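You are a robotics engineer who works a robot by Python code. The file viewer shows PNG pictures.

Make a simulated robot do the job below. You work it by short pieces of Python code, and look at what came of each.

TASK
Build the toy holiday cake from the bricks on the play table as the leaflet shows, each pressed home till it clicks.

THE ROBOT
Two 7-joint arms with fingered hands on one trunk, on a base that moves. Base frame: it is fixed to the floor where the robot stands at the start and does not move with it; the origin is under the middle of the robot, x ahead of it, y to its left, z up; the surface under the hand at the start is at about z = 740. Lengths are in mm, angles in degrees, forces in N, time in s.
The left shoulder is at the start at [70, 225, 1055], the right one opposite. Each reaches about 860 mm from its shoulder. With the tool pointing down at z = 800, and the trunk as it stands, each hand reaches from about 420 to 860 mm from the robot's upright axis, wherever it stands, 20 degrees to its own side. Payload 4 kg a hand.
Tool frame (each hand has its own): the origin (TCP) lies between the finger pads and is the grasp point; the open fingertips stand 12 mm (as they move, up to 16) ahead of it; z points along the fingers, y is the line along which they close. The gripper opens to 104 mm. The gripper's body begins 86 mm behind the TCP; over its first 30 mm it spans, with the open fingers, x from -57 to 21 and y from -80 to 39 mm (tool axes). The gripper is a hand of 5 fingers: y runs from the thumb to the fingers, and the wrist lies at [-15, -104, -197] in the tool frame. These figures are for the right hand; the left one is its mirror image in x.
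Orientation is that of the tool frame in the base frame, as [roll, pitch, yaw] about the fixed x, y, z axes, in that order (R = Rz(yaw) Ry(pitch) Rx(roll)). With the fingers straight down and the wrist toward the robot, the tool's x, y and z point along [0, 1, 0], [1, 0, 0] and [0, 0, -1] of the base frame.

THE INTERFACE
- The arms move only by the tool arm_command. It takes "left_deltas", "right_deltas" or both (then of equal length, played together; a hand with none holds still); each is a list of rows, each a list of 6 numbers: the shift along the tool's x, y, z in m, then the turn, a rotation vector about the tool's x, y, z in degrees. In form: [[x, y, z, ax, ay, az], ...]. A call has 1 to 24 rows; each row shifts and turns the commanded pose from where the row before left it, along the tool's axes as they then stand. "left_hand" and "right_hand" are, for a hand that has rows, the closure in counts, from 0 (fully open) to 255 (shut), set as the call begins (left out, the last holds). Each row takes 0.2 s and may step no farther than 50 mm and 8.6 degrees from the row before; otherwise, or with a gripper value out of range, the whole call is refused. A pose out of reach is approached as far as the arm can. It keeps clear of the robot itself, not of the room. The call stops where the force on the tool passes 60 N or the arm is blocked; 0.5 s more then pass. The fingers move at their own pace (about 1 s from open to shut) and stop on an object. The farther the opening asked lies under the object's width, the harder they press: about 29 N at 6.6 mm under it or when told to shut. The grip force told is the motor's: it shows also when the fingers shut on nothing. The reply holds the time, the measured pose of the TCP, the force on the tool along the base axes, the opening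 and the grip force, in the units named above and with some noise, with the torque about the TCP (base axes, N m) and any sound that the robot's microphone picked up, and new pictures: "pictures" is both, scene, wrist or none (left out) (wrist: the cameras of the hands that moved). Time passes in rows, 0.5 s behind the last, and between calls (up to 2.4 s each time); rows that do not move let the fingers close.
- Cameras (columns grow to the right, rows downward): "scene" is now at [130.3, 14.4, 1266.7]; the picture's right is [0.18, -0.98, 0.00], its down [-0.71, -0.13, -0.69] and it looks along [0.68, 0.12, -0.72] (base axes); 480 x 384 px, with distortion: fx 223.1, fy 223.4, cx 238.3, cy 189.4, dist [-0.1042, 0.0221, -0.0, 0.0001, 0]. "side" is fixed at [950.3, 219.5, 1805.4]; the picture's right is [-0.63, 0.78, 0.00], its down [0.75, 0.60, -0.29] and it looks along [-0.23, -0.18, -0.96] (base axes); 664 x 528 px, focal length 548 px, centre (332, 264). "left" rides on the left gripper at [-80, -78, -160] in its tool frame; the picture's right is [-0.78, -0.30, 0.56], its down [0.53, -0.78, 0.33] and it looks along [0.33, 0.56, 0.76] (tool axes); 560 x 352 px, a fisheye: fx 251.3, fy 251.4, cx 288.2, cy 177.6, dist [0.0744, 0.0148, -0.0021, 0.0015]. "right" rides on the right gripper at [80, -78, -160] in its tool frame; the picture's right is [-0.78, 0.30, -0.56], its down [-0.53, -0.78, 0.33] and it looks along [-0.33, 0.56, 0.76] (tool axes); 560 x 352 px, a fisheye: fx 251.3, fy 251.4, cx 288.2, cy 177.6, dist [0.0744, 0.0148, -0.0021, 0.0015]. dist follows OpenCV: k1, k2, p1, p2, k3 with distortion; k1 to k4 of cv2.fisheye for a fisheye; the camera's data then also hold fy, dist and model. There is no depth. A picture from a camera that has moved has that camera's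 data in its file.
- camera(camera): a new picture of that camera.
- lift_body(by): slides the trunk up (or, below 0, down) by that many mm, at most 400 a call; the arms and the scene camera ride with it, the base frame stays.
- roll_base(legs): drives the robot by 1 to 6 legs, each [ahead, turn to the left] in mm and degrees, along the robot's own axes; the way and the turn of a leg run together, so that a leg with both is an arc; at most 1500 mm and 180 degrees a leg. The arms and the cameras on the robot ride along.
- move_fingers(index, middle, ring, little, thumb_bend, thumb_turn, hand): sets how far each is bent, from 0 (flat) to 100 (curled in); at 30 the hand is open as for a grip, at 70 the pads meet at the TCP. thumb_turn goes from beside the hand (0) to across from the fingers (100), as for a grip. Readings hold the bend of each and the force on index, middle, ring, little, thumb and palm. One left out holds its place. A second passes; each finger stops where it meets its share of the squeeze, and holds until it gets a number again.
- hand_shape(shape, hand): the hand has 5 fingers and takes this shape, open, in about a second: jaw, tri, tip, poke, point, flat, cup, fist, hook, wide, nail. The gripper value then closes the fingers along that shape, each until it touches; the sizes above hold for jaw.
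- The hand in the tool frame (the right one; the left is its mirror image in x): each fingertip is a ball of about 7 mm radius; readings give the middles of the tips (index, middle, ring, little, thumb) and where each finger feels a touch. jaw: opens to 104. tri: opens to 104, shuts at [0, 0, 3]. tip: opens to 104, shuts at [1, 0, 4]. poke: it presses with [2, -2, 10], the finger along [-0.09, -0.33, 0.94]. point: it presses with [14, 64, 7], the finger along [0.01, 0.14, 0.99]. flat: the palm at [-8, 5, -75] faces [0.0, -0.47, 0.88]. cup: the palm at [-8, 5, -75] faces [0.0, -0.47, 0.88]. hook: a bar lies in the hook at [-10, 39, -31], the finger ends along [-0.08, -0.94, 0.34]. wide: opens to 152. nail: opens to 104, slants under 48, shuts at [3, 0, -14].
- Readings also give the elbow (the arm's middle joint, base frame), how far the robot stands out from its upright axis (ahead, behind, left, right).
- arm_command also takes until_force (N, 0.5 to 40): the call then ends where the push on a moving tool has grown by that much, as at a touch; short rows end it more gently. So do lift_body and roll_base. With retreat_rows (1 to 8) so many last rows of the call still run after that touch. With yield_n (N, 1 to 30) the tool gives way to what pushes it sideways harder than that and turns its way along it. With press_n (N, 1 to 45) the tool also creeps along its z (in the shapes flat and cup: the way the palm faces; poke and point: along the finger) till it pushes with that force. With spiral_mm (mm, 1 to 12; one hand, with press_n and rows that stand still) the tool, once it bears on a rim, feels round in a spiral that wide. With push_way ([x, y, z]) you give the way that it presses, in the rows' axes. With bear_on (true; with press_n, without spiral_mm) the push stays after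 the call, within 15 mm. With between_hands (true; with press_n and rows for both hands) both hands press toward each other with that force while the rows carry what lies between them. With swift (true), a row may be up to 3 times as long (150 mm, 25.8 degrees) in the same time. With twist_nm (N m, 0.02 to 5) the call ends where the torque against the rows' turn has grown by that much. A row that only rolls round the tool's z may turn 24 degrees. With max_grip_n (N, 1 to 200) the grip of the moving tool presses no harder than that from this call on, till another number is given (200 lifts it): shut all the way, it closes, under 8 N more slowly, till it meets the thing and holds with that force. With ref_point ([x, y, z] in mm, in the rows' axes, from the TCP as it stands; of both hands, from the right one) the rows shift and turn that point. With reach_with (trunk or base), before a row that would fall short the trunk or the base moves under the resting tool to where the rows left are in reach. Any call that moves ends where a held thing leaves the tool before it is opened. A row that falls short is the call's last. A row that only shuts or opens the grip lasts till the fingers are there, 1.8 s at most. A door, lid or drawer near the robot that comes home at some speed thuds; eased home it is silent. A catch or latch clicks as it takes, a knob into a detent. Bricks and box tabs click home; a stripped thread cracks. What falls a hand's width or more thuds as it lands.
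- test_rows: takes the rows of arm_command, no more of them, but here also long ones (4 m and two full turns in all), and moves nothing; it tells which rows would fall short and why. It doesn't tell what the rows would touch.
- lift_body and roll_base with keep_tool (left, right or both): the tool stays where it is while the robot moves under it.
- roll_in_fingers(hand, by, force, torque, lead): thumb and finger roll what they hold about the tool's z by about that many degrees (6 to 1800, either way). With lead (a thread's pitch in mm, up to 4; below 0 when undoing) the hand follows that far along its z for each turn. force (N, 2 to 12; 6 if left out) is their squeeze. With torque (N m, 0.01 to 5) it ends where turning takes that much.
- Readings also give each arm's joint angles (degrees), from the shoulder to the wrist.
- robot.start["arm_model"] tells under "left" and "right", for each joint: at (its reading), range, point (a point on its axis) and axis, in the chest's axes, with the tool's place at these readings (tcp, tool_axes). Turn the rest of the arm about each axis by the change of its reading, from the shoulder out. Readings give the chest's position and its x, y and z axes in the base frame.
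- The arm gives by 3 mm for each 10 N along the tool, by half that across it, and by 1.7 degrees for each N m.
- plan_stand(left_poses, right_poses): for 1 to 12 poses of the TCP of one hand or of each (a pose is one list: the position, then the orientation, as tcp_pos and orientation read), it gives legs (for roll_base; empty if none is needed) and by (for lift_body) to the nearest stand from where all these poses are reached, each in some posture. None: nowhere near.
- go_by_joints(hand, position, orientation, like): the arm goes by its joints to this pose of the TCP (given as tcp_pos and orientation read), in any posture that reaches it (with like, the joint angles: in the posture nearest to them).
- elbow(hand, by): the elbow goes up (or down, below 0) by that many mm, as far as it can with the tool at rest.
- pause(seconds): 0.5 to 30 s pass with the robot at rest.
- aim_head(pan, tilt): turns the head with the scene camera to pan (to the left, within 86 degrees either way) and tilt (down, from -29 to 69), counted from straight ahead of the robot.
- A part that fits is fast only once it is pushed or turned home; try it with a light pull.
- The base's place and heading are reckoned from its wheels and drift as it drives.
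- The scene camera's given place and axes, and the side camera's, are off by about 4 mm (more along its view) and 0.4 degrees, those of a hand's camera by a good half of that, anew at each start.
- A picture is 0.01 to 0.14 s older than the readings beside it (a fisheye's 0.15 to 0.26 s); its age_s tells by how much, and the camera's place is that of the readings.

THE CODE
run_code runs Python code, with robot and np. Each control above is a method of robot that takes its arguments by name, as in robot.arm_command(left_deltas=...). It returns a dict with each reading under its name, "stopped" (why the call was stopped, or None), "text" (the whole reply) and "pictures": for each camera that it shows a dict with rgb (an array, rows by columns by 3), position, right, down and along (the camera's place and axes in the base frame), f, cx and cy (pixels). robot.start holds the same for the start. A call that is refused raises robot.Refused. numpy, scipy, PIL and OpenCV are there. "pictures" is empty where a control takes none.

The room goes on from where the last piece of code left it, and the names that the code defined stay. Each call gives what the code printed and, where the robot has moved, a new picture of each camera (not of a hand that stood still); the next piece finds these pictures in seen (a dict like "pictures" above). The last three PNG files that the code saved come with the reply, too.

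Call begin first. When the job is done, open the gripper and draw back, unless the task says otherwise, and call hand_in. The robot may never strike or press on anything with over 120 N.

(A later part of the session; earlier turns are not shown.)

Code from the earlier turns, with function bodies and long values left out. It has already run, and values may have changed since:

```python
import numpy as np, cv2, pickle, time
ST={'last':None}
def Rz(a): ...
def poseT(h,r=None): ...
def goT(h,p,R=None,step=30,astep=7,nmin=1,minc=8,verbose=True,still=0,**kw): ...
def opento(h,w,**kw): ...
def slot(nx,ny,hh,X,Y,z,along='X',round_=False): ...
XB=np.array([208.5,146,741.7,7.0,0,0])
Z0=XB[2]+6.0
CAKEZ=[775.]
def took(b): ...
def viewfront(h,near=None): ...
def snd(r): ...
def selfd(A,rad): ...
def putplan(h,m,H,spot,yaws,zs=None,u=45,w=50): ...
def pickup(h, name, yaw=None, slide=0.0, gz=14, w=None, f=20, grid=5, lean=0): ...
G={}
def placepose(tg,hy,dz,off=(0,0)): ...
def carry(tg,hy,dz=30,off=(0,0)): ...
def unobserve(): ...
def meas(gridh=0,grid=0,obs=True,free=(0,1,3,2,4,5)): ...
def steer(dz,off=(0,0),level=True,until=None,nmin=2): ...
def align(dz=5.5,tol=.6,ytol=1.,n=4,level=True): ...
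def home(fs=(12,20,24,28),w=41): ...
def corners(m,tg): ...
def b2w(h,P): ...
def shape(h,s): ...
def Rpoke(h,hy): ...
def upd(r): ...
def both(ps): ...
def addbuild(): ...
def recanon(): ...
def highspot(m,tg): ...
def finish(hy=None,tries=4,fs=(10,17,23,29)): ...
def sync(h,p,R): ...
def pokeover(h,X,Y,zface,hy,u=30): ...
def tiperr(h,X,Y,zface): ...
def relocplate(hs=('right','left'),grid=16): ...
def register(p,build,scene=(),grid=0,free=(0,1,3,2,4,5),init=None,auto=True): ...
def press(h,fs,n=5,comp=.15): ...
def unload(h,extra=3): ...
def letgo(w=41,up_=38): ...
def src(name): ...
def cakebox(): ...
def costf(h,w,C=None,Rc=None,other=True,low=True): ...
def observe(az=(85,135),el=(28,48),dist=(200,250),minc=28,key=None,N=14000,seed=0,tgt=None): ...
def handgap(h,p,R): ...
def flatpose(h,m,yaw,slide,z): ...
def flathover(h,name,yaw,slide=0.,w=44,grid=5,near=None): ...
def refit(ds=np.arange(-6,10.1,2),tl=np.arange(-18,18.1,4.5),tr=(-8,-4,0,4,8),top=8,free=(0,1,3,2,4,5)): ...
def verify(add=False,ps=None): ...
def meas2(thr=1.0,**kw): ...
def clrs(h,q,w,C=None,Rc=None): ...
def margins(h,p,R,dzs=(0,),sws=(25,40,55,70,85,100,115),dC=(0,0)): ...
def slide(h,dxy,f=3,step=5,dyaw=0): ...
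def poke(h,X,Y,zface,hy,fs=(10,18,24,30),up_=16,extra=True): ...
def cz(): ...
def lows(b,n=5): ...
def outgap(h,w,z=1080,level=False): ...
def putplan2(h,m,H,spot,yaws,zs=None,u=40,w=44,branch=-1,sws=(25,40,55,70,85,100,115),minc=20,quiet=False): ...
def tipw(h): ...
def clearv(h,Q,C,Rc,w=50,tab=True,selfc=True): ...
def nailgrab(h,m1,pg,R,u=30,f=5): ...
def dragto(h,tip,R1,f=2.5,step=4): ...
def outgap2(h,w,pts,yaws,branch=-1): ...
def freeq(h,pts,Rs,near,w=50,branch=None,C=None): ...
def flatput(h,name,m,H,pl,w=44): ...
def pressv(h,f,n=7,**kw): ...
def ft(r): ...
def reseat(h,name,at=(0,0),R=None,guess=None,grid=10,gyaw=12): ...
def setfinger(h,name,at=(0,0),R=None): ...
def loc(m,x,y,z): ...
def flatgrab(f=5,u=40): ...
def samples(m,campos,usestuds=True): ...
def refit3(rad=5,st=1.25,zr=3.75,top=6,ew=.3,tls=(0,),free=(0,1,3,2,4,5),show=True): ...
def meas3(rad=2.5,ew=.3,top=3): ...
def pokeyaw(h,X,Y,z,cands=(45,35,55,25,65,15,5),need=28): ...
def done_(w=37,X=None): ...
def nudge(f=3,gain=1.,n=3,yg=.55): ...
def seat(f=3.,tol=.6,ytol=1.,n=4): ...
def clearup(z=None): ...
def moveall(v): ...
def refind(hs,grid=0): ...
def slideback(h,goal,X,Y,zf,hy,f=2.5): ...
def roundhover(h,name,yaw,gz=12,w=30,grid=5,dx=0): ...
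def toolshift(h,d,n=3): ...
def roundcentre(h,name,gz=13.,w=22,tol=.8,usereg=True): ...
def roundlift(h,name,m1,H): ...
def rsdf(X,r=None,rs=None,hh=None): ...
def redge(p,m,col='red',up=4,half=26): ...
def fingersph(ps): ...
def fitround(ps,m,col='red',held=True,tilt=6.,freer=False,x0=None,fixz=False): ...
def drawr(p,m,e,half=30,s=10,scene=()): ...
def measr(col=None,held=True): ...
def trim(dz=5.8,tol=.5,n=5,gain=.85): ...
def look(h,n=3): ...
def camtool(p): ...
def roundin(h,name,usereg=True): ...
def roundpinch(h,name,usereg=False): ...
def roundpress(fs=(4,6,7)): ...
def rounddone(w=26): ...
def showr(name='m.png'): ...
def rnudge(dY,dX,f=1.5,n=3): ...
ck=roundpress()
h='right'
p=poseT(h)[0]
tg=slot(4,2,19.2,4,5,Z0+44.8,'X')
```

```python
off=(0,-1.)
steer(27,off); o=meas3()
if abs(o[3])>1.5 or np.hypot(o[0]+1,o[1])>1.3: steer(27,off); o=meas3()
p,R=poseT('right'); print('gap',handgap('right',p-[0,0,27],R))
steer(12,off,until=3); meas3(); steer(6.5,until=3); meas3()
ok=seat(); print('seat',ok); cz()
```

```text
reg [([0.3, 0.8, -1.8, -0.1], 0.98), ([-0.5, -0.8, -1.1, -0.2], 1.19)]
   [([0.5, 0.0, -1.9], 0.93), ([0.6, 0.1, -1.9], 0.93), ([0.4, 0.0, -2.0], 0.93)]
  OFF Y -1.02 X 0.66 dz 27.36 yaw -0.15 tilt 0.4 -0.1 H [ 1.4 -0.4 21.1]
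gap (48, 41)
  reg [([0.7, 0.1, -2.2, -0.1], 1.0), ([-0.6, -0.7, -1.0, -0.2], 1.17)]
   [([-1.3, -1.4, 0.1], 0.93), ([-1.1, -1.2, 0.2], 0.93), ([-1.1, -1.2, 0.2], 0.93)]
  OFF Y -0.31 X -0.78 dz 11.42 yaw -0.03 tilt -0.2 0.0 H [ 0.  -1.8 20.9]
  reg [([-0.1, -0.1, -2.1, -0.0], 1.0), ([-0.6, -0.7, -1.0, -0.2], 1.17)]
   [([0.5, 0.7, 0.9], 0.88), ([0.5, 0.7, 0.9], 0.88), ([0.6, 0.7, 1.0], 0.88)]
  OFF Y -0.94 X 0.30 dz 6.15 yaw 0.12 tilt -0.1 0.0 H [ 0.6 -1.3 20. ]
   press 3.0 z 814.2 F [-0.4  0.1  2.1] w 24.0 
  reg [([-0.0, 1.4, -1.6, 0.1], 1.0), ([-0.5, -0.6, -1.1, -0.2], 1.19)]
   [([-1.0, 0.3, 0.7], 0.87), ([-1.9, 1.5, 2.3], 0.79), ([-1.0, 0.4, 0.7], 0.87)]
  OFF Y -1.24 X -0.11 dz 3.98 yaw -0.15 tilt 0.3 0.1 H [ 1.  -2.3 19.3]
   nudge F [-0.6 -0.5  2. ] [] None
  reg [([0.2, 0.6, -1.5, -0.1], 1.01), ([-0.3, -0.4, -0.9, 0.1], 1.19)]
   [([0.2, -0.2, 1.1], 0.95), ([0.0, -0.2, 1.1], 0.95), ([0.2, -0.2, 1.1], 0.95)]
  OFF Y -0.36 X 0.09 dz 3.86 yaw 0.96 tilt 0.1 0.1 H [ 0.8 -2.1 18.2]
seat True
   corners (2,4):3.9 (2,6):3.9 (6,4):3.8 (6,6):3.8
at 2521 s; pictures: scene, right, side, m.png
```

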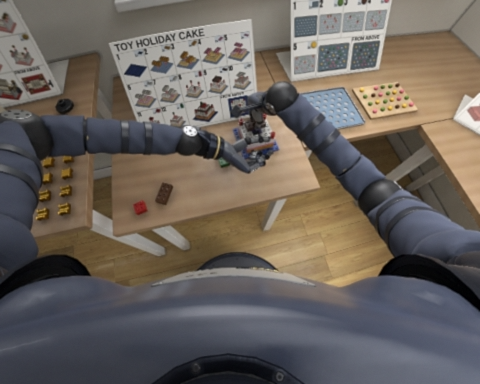

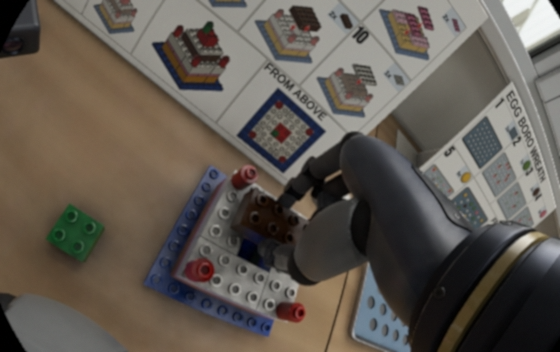

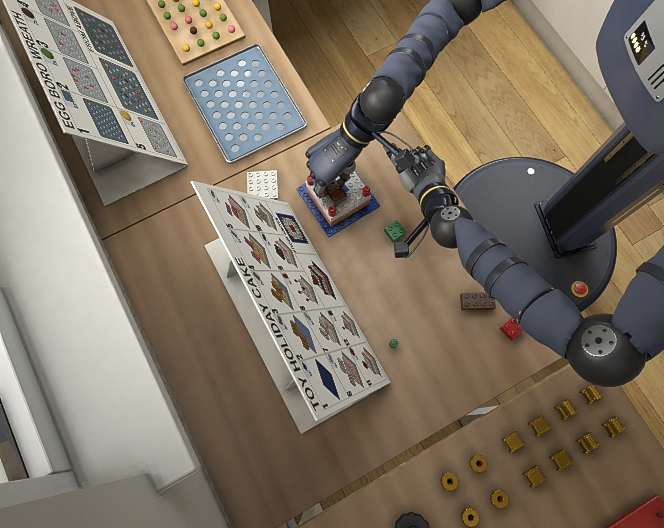

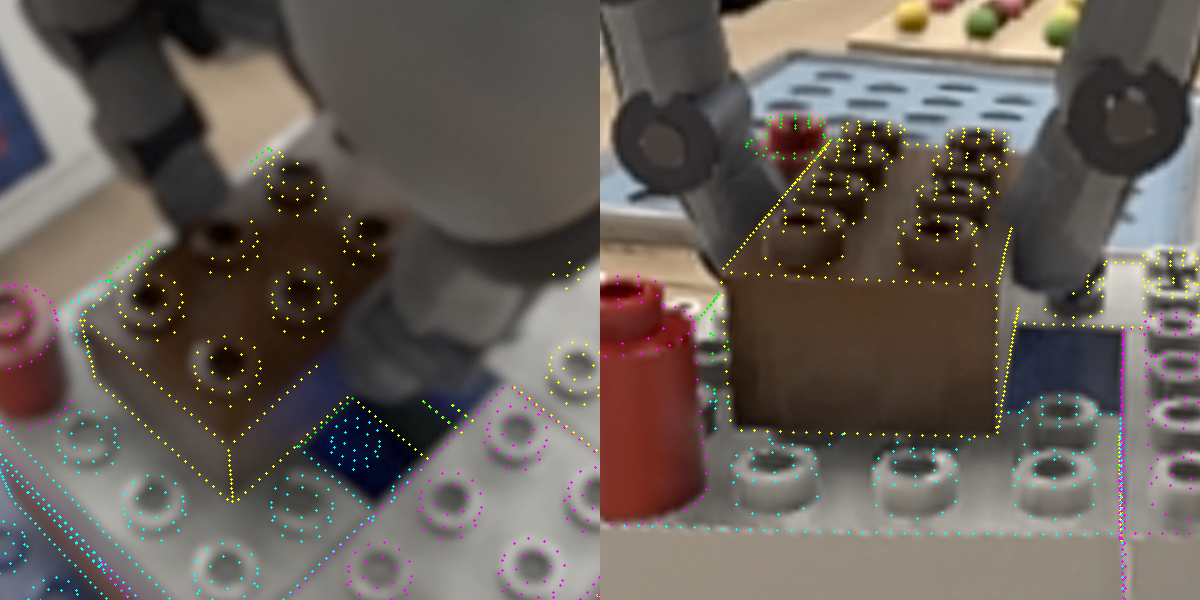

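```python
nudge(3); o=meas3(); press('right',[8]); o=meas3(); cz()
```

```text
nudge F [-1.3 -0.3  2.9] [] None
  reg [([0.9, 1.5, -1.2, 0.1], 1.01), ([-0.6, -0.3, -1.0, 0.0], 1.18)]
   [([0.4, -0.3, -0.6], 0.95), ([0.4, -0.3, -0.6], 0.95), ([0.4, -0.3, -0.6], 0.95)]
  OFF Y -0.09 X 0.42 dz 3.29 yaw -0.20 tilt -0.2 0.1 H [ 0.5 -1.7 18.8]
   press 8 z 812.8 F [-0.8 -1.   6. ] w 24.0 
  reg [([0.4, 1.3, -1.7, 0.1], 1.0), ([-1.3, -0.5, -2.9, 0.2], 1.19)]
   [([0.2, 1.2, -0.2], 0.95), ([0.2, 1.1, -0.2], 0.94), ([0.3, 1.1, -0.2], 0.95)]
  OFF Y -0.15 X 0.29 dz 2.95 yaw -0.22 tilt -0.4 -0.0 H [ 1.6 -1.4 18.9]
   corners (2,4):3.0 (2,6):2.8 (6,4):3.1 (6,6):2.8
at 2525 s; pictures: scene, side, m.png
```

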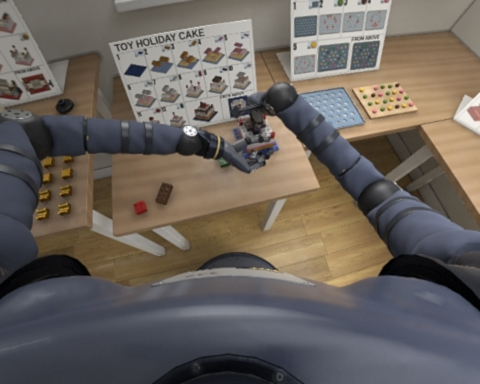

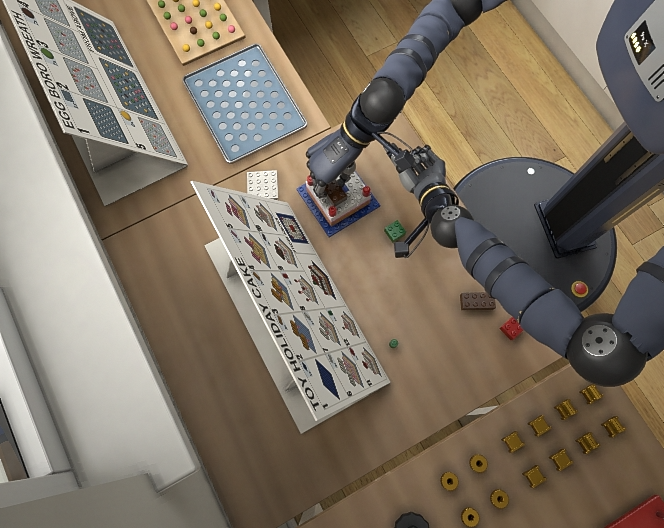

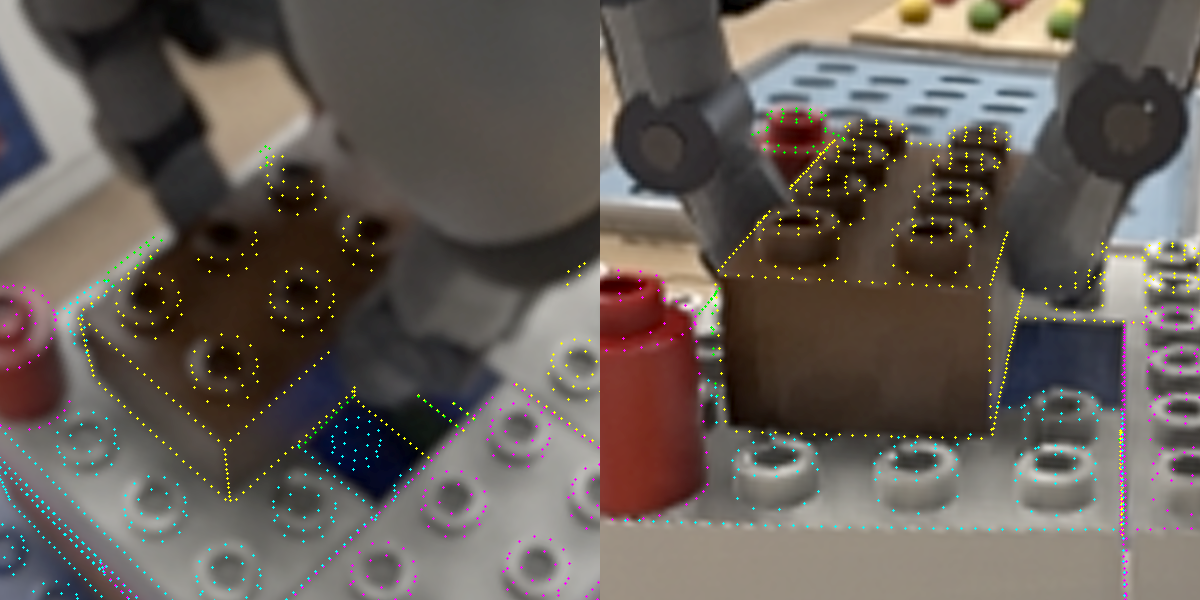

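```python
ck=done_(41)
```

```text
open F [ 0.5 -0.9 -0.4]
  FINAL Y 0.26 X 0.84 dz 2.88 yaw 0.33 tilt -0.3 0.1 s [1.02, 1.02, 1.02] reg [[2.0, 2.7, -1.1, 0.5, -0.2, 0.3], [-1.1, -0.7, -1.8, 0.1, 0.4, 0.3]]
   corners (6,6):3.0 (6,4):2.8 (2,6):2.9 (2,4):2.7
  poke yaw 45
  poke at 4.0 5.0 corners [3.  2.8 2.9 2.7]
   press 4 z 820.3 F [-0.4  0.3  2.5] w 0.0 
   press 10 z 820.5 F [-1.3 -0.4  8.3] w 0.0 
   press 17 z 819.8 F [-1.  -1.3 14.8] w 0.0 
   >>> heard: click at 2543.6
   press 23 z 818.0 F [-1.7 -0.4 21.7] w 0.0 
   tip at [ 1.3 -0.1  2.3]
  FINAL Y 0.34 X 0.35 dz -0.11 yaw 0.27 tilt -0.1 0.2 s [1.1, 1.1, 1.12] reg [[4.6, 2.7, -0.2, 0.6, -0.0, 0.3], [2.2, 2.1, -1.8, 0.4, 0.5, 0.2]]
   corners (6,6):0.0 (6,4):-0.0 (2,6):-0.2 (2,4):-0.3
CLICK True
at 2547 s; pictures: scene, right, side, m.png
```

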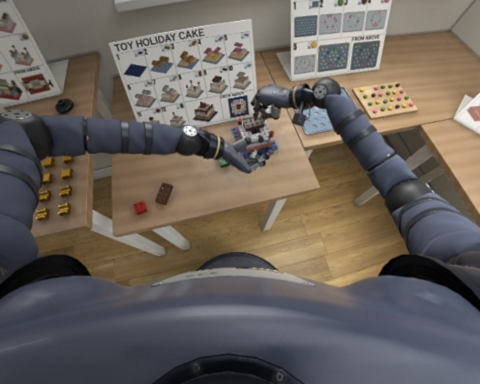

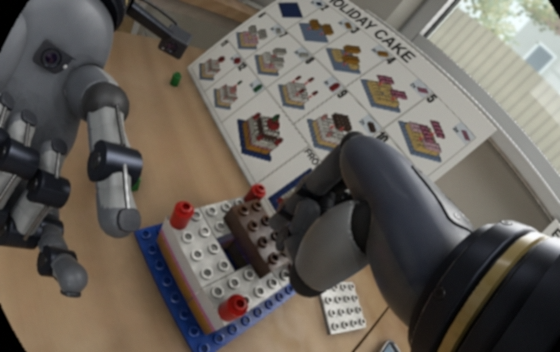

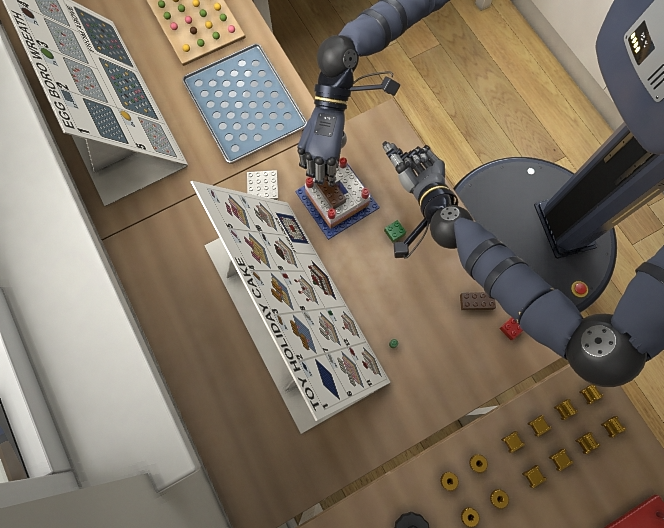

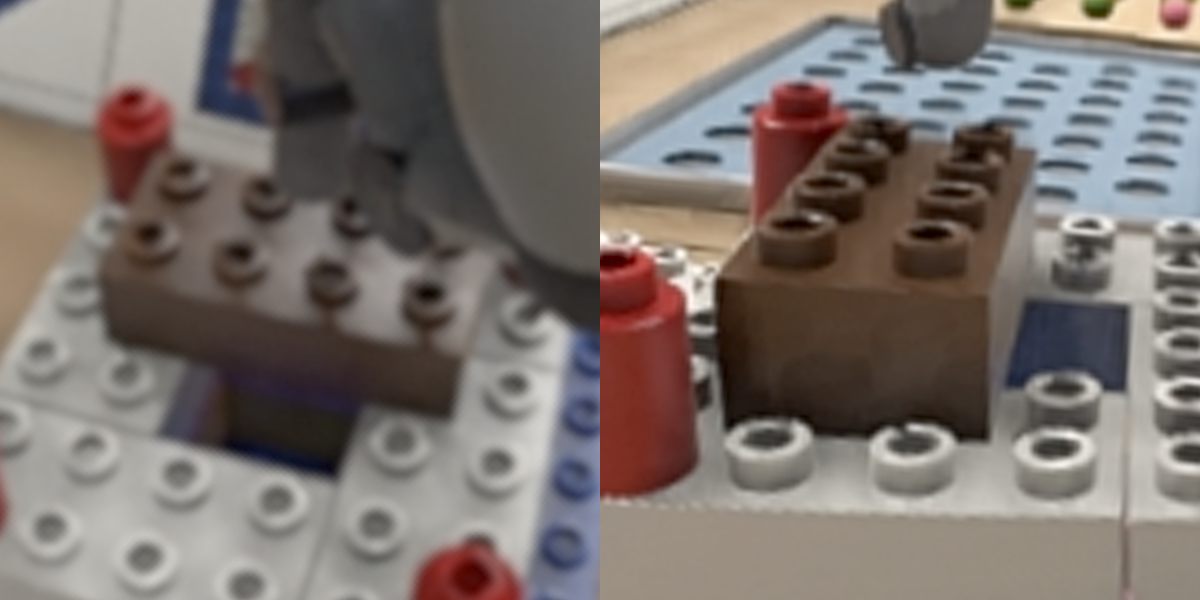

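```python
clearup(); opento('right',20); G['h']='left'; unobserve()
s=open('lib23.py').read(); i=s.index('def pickup'); j=s.index('\ndef ',i+5)
code=s[i:j].replace("grid=5,lean=0):","grid=5,lean=0,ends=False):").replace("base=m['x'][3]+90","base=m['x'][3]+(0 if ends else 90)")+'\n'
open('lib60.py','w').write(code); exec(code)
pickup('left','br2',yaw=-27,slide=0,gz=12,w=78,f=20,ends=True)
print(np.round(G['H'][1],1), ST['last']['left_touch'])
```

```text
plate now [224.1 152.1   4. ]
  path 11 clr [39, 38, 37, 47, 53, 86, 95, 100, 109, 123]
  real clr [39, 39, 47, 54, 86, 120, 143]
l T [ 169.8  520.  1079.4] yaw -24.9 tilt [0.1 0. ] F [0.2 0.4 0. ] w 27.8 gf 0.0 q [ 68  78 -47 133  76 -81  42] clr 144 lkit 6 stop None []
  path 7 clr [54, 77, 115, 160, 209, 251]
  real clr [75, 249, 268]
r T [ 120.4 -130.5 1050.9] yaw 15.2 tilt [-0.2 -0.1] F [ 0.9  0.7 -0.6] w 17.3 gf 0.0 q [ 53  66 -32 100  82 -78  -5] clr 357 table 58 stop None []
  path 13 clr [121, 100, 79, 60, 45, 37, 35, 38, 58, 73, 53, 31]
  real clr [81, 61, 47, 39, 38, 55, 82, 74, 53, 29]
l T [ 87.7 474.3 798.5] yaw -27.0 tilt [-0.3 -0.3] F [ 0.5 -0.5 -0.5] w 76.3 gf 0.1 q [-18  34 -11 135  18 -70  19] clr 97 ltable 13 stop None []
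  part [ 90.1 480.  741.7 -27.7] moved [ 1.7  5.9 -0.6] s 1.1 [380]
  grasp clr (63.8, 'table', 58)
l T [ 88.8 480.8 756.6] yaw -27.5 tilt [-0.2  0.2] F [-0.1  0.1 -0.1] w 56.3 gf 20.5 q [-20  33 -12 128  15 -62  17] clr 63 table 58 stop None []
  tips [[-1.1, 34.0, 4.3], [0.0, -37.9, 2.7]] [19.2, 0.1, 0.0, 0.1, 19.1, 0.1]
  part [ 85.6 480.7 780.6 -28.8] moved [-4.  -0.  -0.7] s 1.21 [230]
[-2.  -2.1 14.9] [[-1.4, 30.5, 4.1], None, None, None, [0.7, -33.2, 3.1]]
at 2578 s; pictures: scene, right, left, side, p.png, h.png
```

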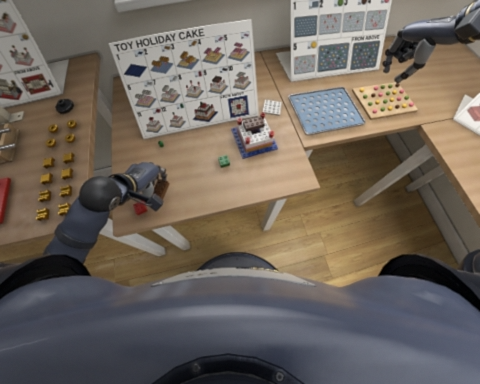

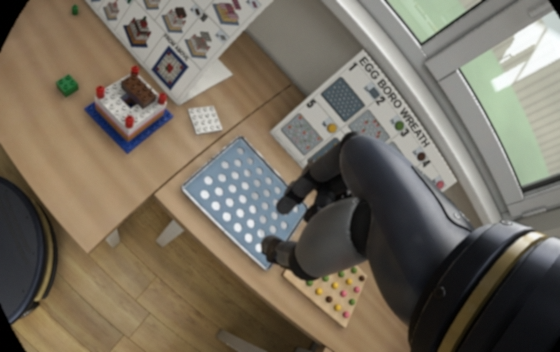

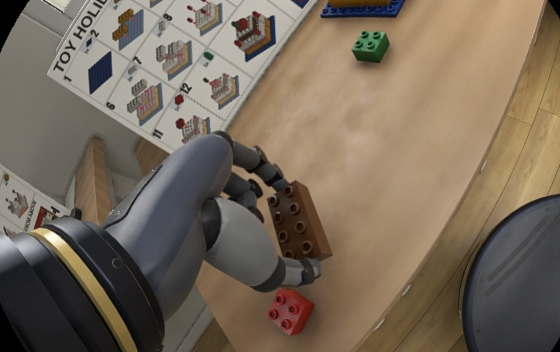

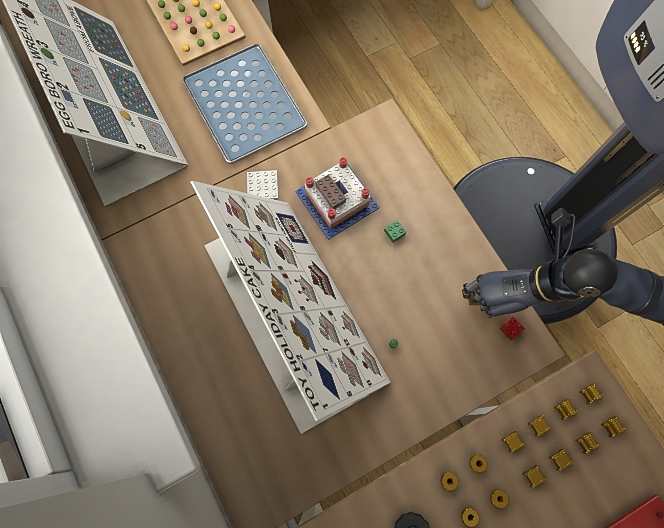

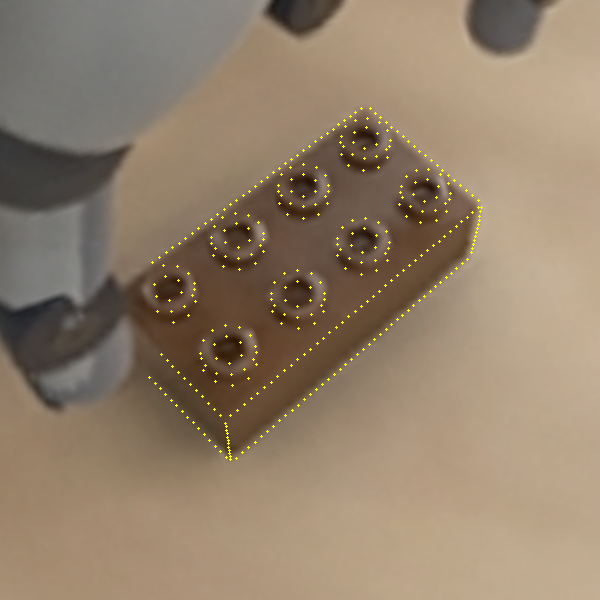

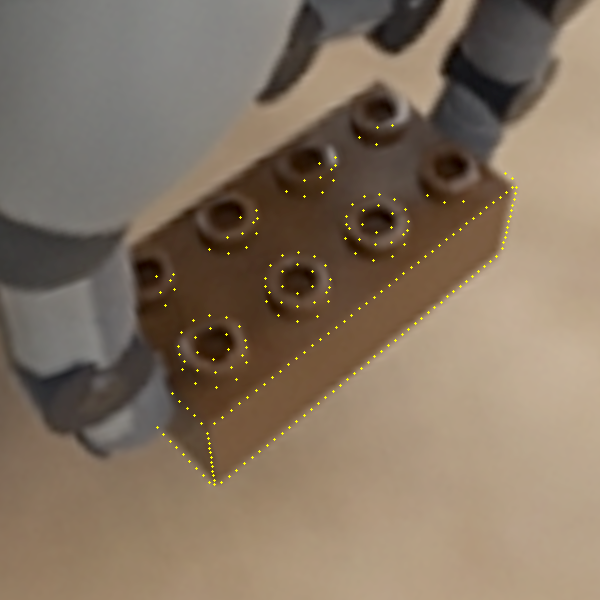

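```python
off=(0,-1.7)
tg=slot(4,2,19.2,4,3,Z0+44.8,'X'); carry(tg,-86,dz=33,off=off)
observe(az=(175,235),el=(25,45),N=30000)
meas(grid=2.5); refit3(top=4); cz()
```

```text
path 14 clr [87, 76, 59, 45, 33, 24, 24, 35, 48, 58, 51, 47, 36]
  real clr [77, 59, 45, 35, 24, 33, 47, 65, 56, 50, 47, 36]
l T [208.  149.  868.1] yaw -85.1 tilt [-0.1  0. ] F [ 0.5 -0.3 -0.6] w 55.8 gf 20.2 q [ 50   7 -49  76  56 -72 -24] clr 110 parts 59 stop None []
l T [209.4 149.6 840.8] yaw -84.8 tilt [-0.3  0.5] F [-0.4  0.9 -0.3] w 55.8 gf 20.0 q [ 48   7 -50  74  55 -69 -26] clr 120 leaf 34 stop None []
  obs c 46 [  0.  27. -33. 112. -48. -50.  52.] [152.  21. 834.] az/el [175.  25.] 209 los 0.89
  path 9 clr [216, 177, 136, 103, 79, 63, 47, 31]
  real clr [102, 78, 62, 48, 32]
r T [152.   21.8 834.9] yaw -1.3 tilt [-41.6 -20.5] F [-0.8  0.3 -0.7] w 17.3 gf 0.1 q [ -1  26 -32 112 -48 -49  50] clr 123 table 44 stop None []
  reg [([0.4, 1.0, -1.0, 0.1, 0.1, 0.0], np.float64(1.21), 2159), ([1.2, 2.5, -0.6, -0.2, -0.0, 0.0], np.float64(1.04), 1841)] held [ 1.4  0.5 -1.6  0.8  0.3 -1. ] 1.03 [230, 330]
  OFF Y 0.60 X -0.23 dz 32.84 yaw 0.73 tilt 1.3 0.2
   [([-0.1, 0.2, -0.0], 1.09), ([-0.1, 0.2, -0.1], 1.09), ([-0.1, 0.2, -0.1], 1.09), ([1.6, -1.5, -4.2], 0.93)]
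  OFF Y 0.49 X -0.41 dz 32.79 yaw 0.47 tilt 1.3 0.5 H [-0.3 -2.7 16.6]
   corners (2,2):32.7 (2,4):33.4 (6,2):32.2 (6,4):32.9
at 2598 s; pictures: scene, right, left, side, m.png
```

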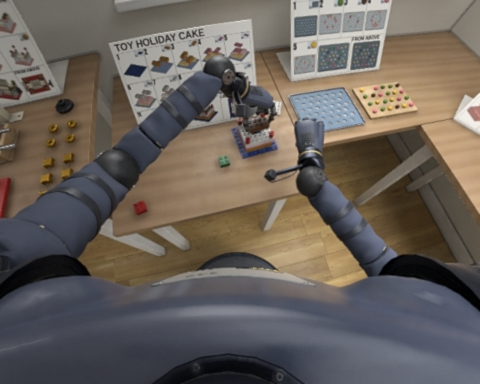

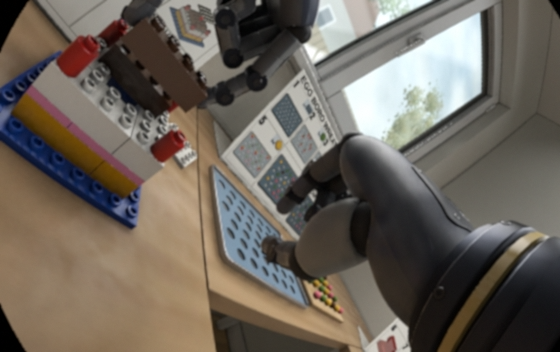

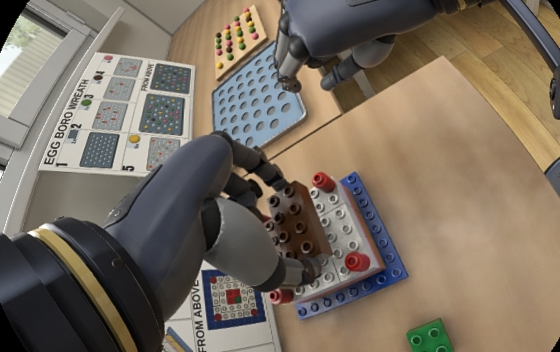

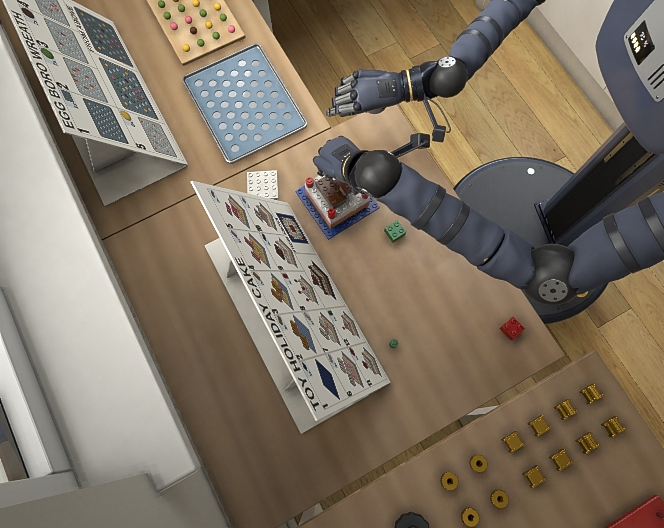

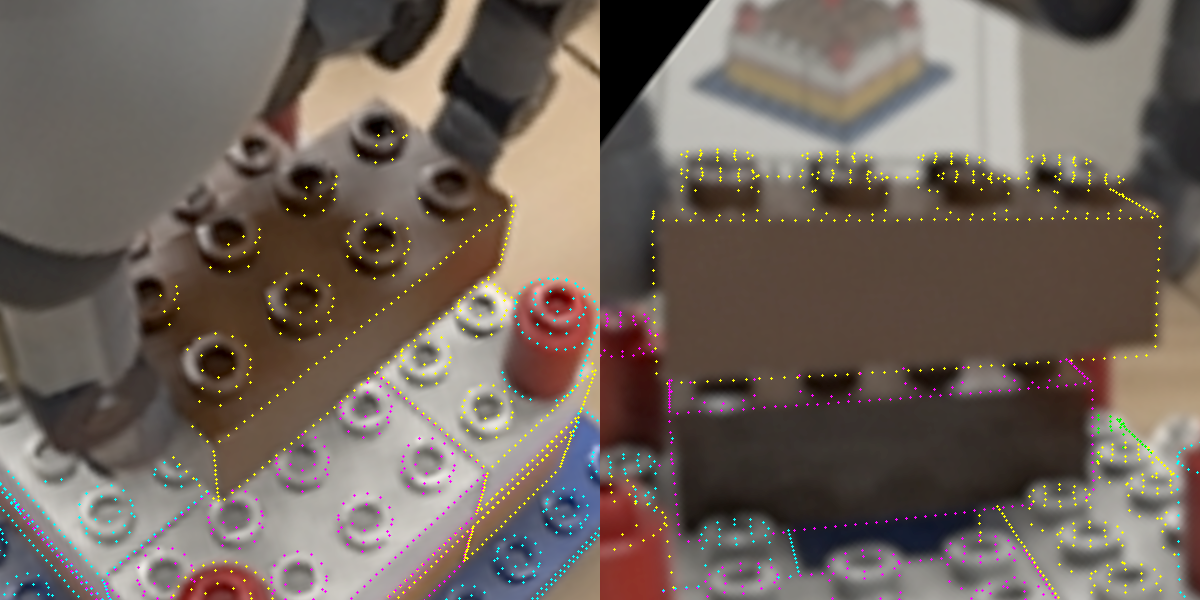

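```python
steer(27,off); o=meas3()
if abs(o[3])>1.2 or np.hypot(o[0]+1.7,o[1])>1.0: steer(27,off); o=meas3()
p,R=poseT('left'); print('gap',handgap('left',p-[0,0,27],R))
steer(13,off,until=3); meas3(); steer(7,(0,-.4),until=3); meas3(); cz()
```

```text
reg [([1.3, 1.4, -1.4, 0.2], 1.2), ([1.1, 2.5, -0.6, -0.3], 1.03)]
   [([0.2, -0.5, -0.8], 1.03), ([0.2, -0.5, -0.9], 1.03), ([0.1, -0.6, -0.9], 1.04)]
  OFF Y -2.81 X 0.70 dz 26.49 yaw -0.25 tilt -0.8 -0.6 H [-0.3 -2.2 17.5]
  reg [([0.4, 0.9, -1.4, 0.1], 1.19), ([1.2, 2.5, -0.7, -0.4], 1.05)]
   [([0.0, -0.7, -0.1], 1.05), ([0.3, -0.5, -0.2], 1.05), ([0.0, -0.7, -0.1], 1.05)]
  OFF Y -0.74 X 0.21 dz 27.25 yaw -0.51 tilt 0.5 -0.0 H [-0.3 -1.5 17.6]
gap (72, 29)
  reg [([0.9, 1.6, -2.6, 0.3], 1.21), ([1.3, 2.7, -0.8, -0.0], 1.04)]
   [([-0.9, 1.6, -0.4], 1.03), ([-0.9, 1.6, -0.3], 1.03), ([-1.0, 1.5, -0.3], 1.03)]
  OFF Y -2.37 X 0.02 dz 12.62 yaw 0.44 tilt 0.5 0.4 H [-1.1 -3.2 18. ]
  reg [([2.0, 0.1, -3.8, 0.1], 1.21), ([1.3, 2.7, -0.8, 0.0], 1.04)]
   [([1.3, -2.5, -1.1], 0.94), ([1.3, -2.5, -1.1], 0.94), ([-0.4, 0.0, 3.1], 0.79)]
  OFF Y -1.32 X -0.56 dz 5.24 yaw -0.10 tilt -2.2 -0.1 H [ 0.  -0.6 19.1]
   corners (2,2):5.8 (2,4):4.5 (6,2):5.9 (6,4):4.7
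at 2606 s; pictures: scene, left, side, m.png
```

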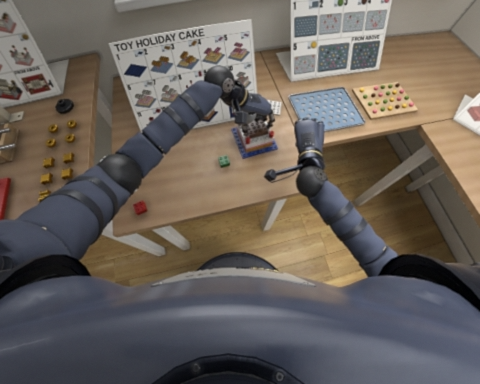

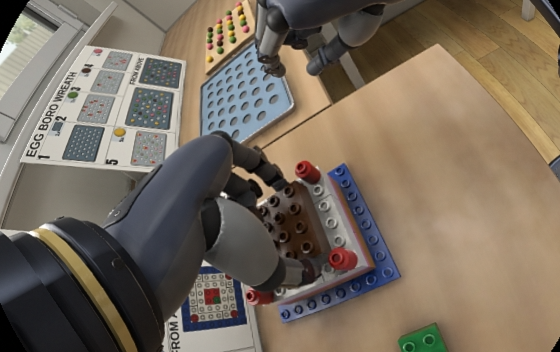

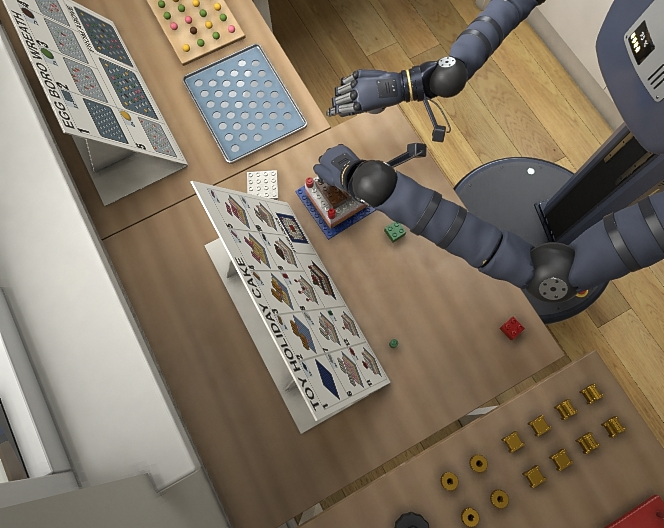

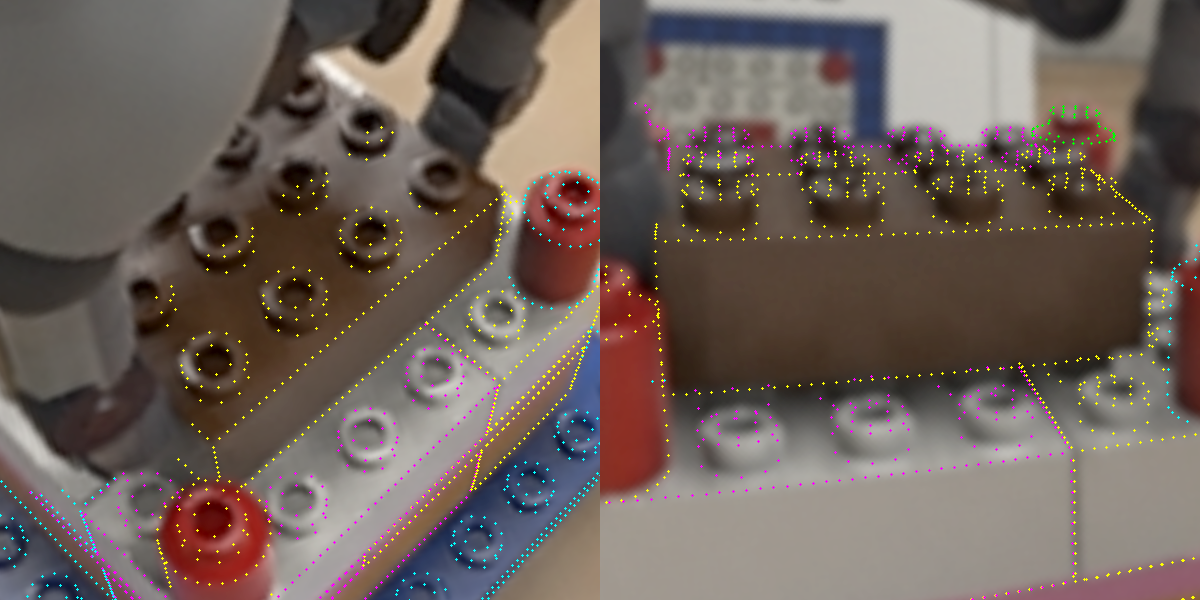

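```python
toolshift('left',poseT('left')[1].T@(Rz(XB[3])@np.array([1.0,-.4,.5])),2)
ok=seat(); print('seat',ok); cz()
```

```text
press 3.0 z 811.5 F [-0.5  0.2  1.7] w 55.9 
  reg [([2.3, 0.5, -3.2, 0.2], 1.21), ([1.8, 2.7, -0.9, -0.2], 1.03)]
   [([1.4, 1.4, -0.1], 0.98), ([1.4, 1.4, -0.1], 0.98), ([1.4, 1.4, -0.1], 0.98)]
  OFF Y 0.42 X 0.60 dz 2.99 yaw -0.28 tilt -0.9 -0.8 H [ 1.5 -1.9 19.1]
   nudge F [0.2 1.1 3. ] [] None
  reg [([2.2, 0.7, -3.3, 0.0], 1.2), ([1.6, 3.0, -0.8, -0.4], 1.03)]
   [([-0.1, -1.9, 0.7], 0.97), ([-0.1, -1.9, 0.7], 0.97), ([-0.1, -1.9, 0.7], 0.97)]
  OFF Y 0.33 X 0.31 dz 2.94 yaw 0.24 tilt -0.8 -0.6 H [ 1.3 -0.1 18.4]
seat True
   corners (2,2):2.8 (2,4):2.4 (6,2):3.5 (6,4):3.1
at 2612 s; pictures: scene, side, m.png
```

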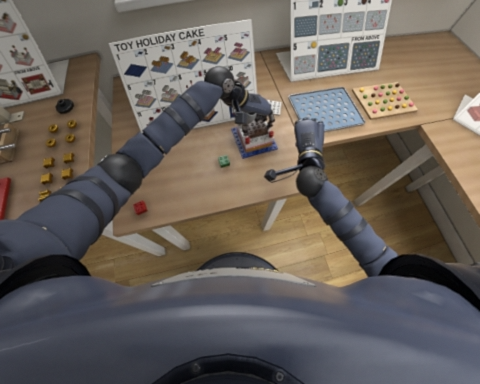

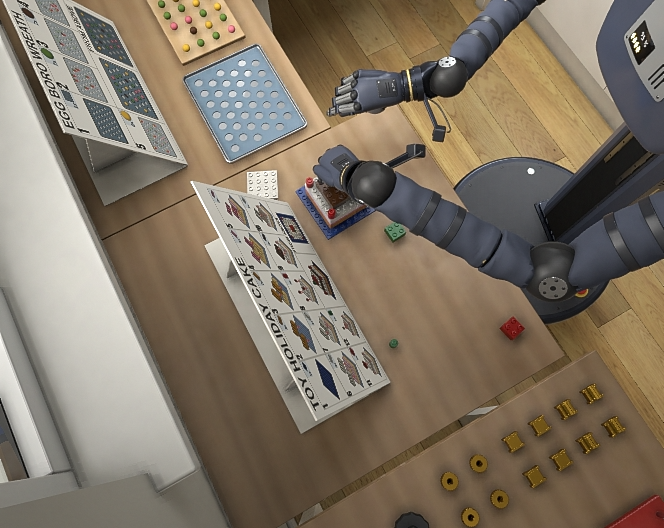

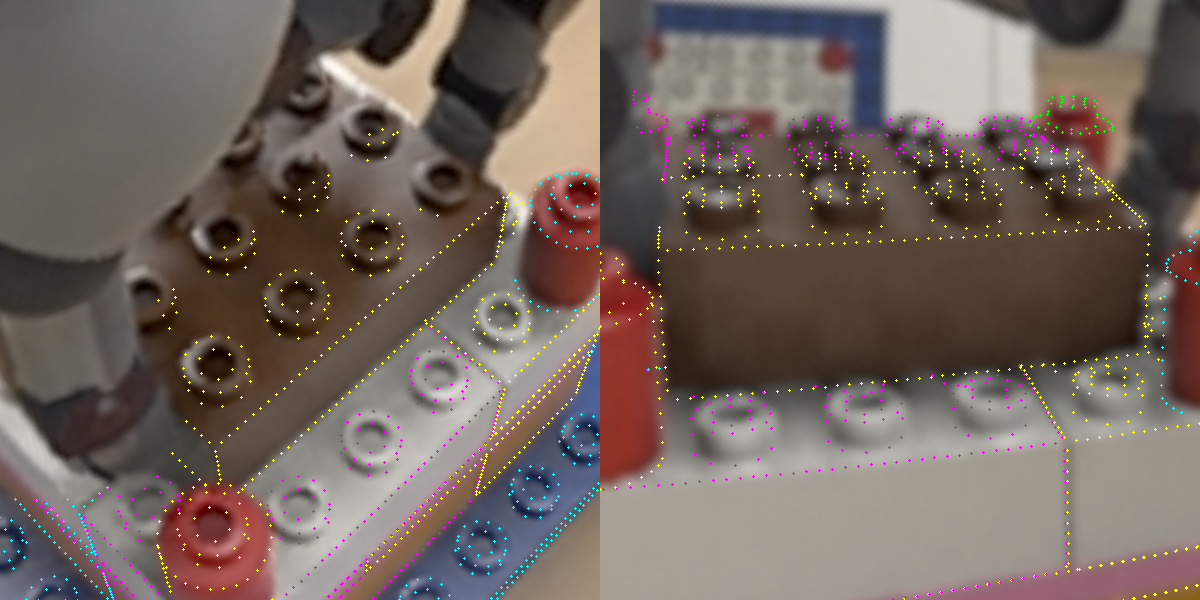

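```python
press('left',[8]); ck=done_(74)
```

```text
press 8 z 810.4 F [-0.3  0.7  6.5] w 55.9 
   open F [-0.2  0.1 -0.3]
  FINAL Y 0.01 X -0.11 dz 2.83 yaw 0.73 tilt 0.9 -0.1 s [1.05, 1.05, 1.06] reg [[0.5, 0.9, -2.7, -0.1, 0.4, -0.0], [1.5, 3.2, -0.9, -0.3, -0.0, 0.0]]
   corners (6,4):2.6 (6,2):3.0 (2,4):2.6 (2,2):3.1
  poke yaw -45
  poke at 4.0 3.0 corners [2.6 3.  2.6 3.1]
   press 4 z 822.2 F [0.7 0.6 2.7] w 0.0 
   press 10 z 822.9 F [1.1 0.6 7.9] w 0.0 
   press 17 z 819.1 F [ 0.3  1.3 14.8] w 0.0 
   >>> heard: click at 2630.0
   press 23 z 819.2 F [-1.8  3.3 21.4] w 0.0 
   tip at [-2.4  0.4  5.7]
  FINAL Y 0.90 X 0.14 dz -0.36 yaw -0.02 tilt -0.7 -0.3 s [1.18, 1.18, 1.18] reg [[3.5, -3.3, -3.0, 0.2, 0.5, -0.3], [4.6, -0.7, -0.9, 0.1, -0.0, 0.0]]
   corners (6,4):-0.3 (6,2):-0.7 (2,4):0.0 (2,2):-0.4
CLICK True
at 2634 s; pictures: scene, left, side, m.png
```

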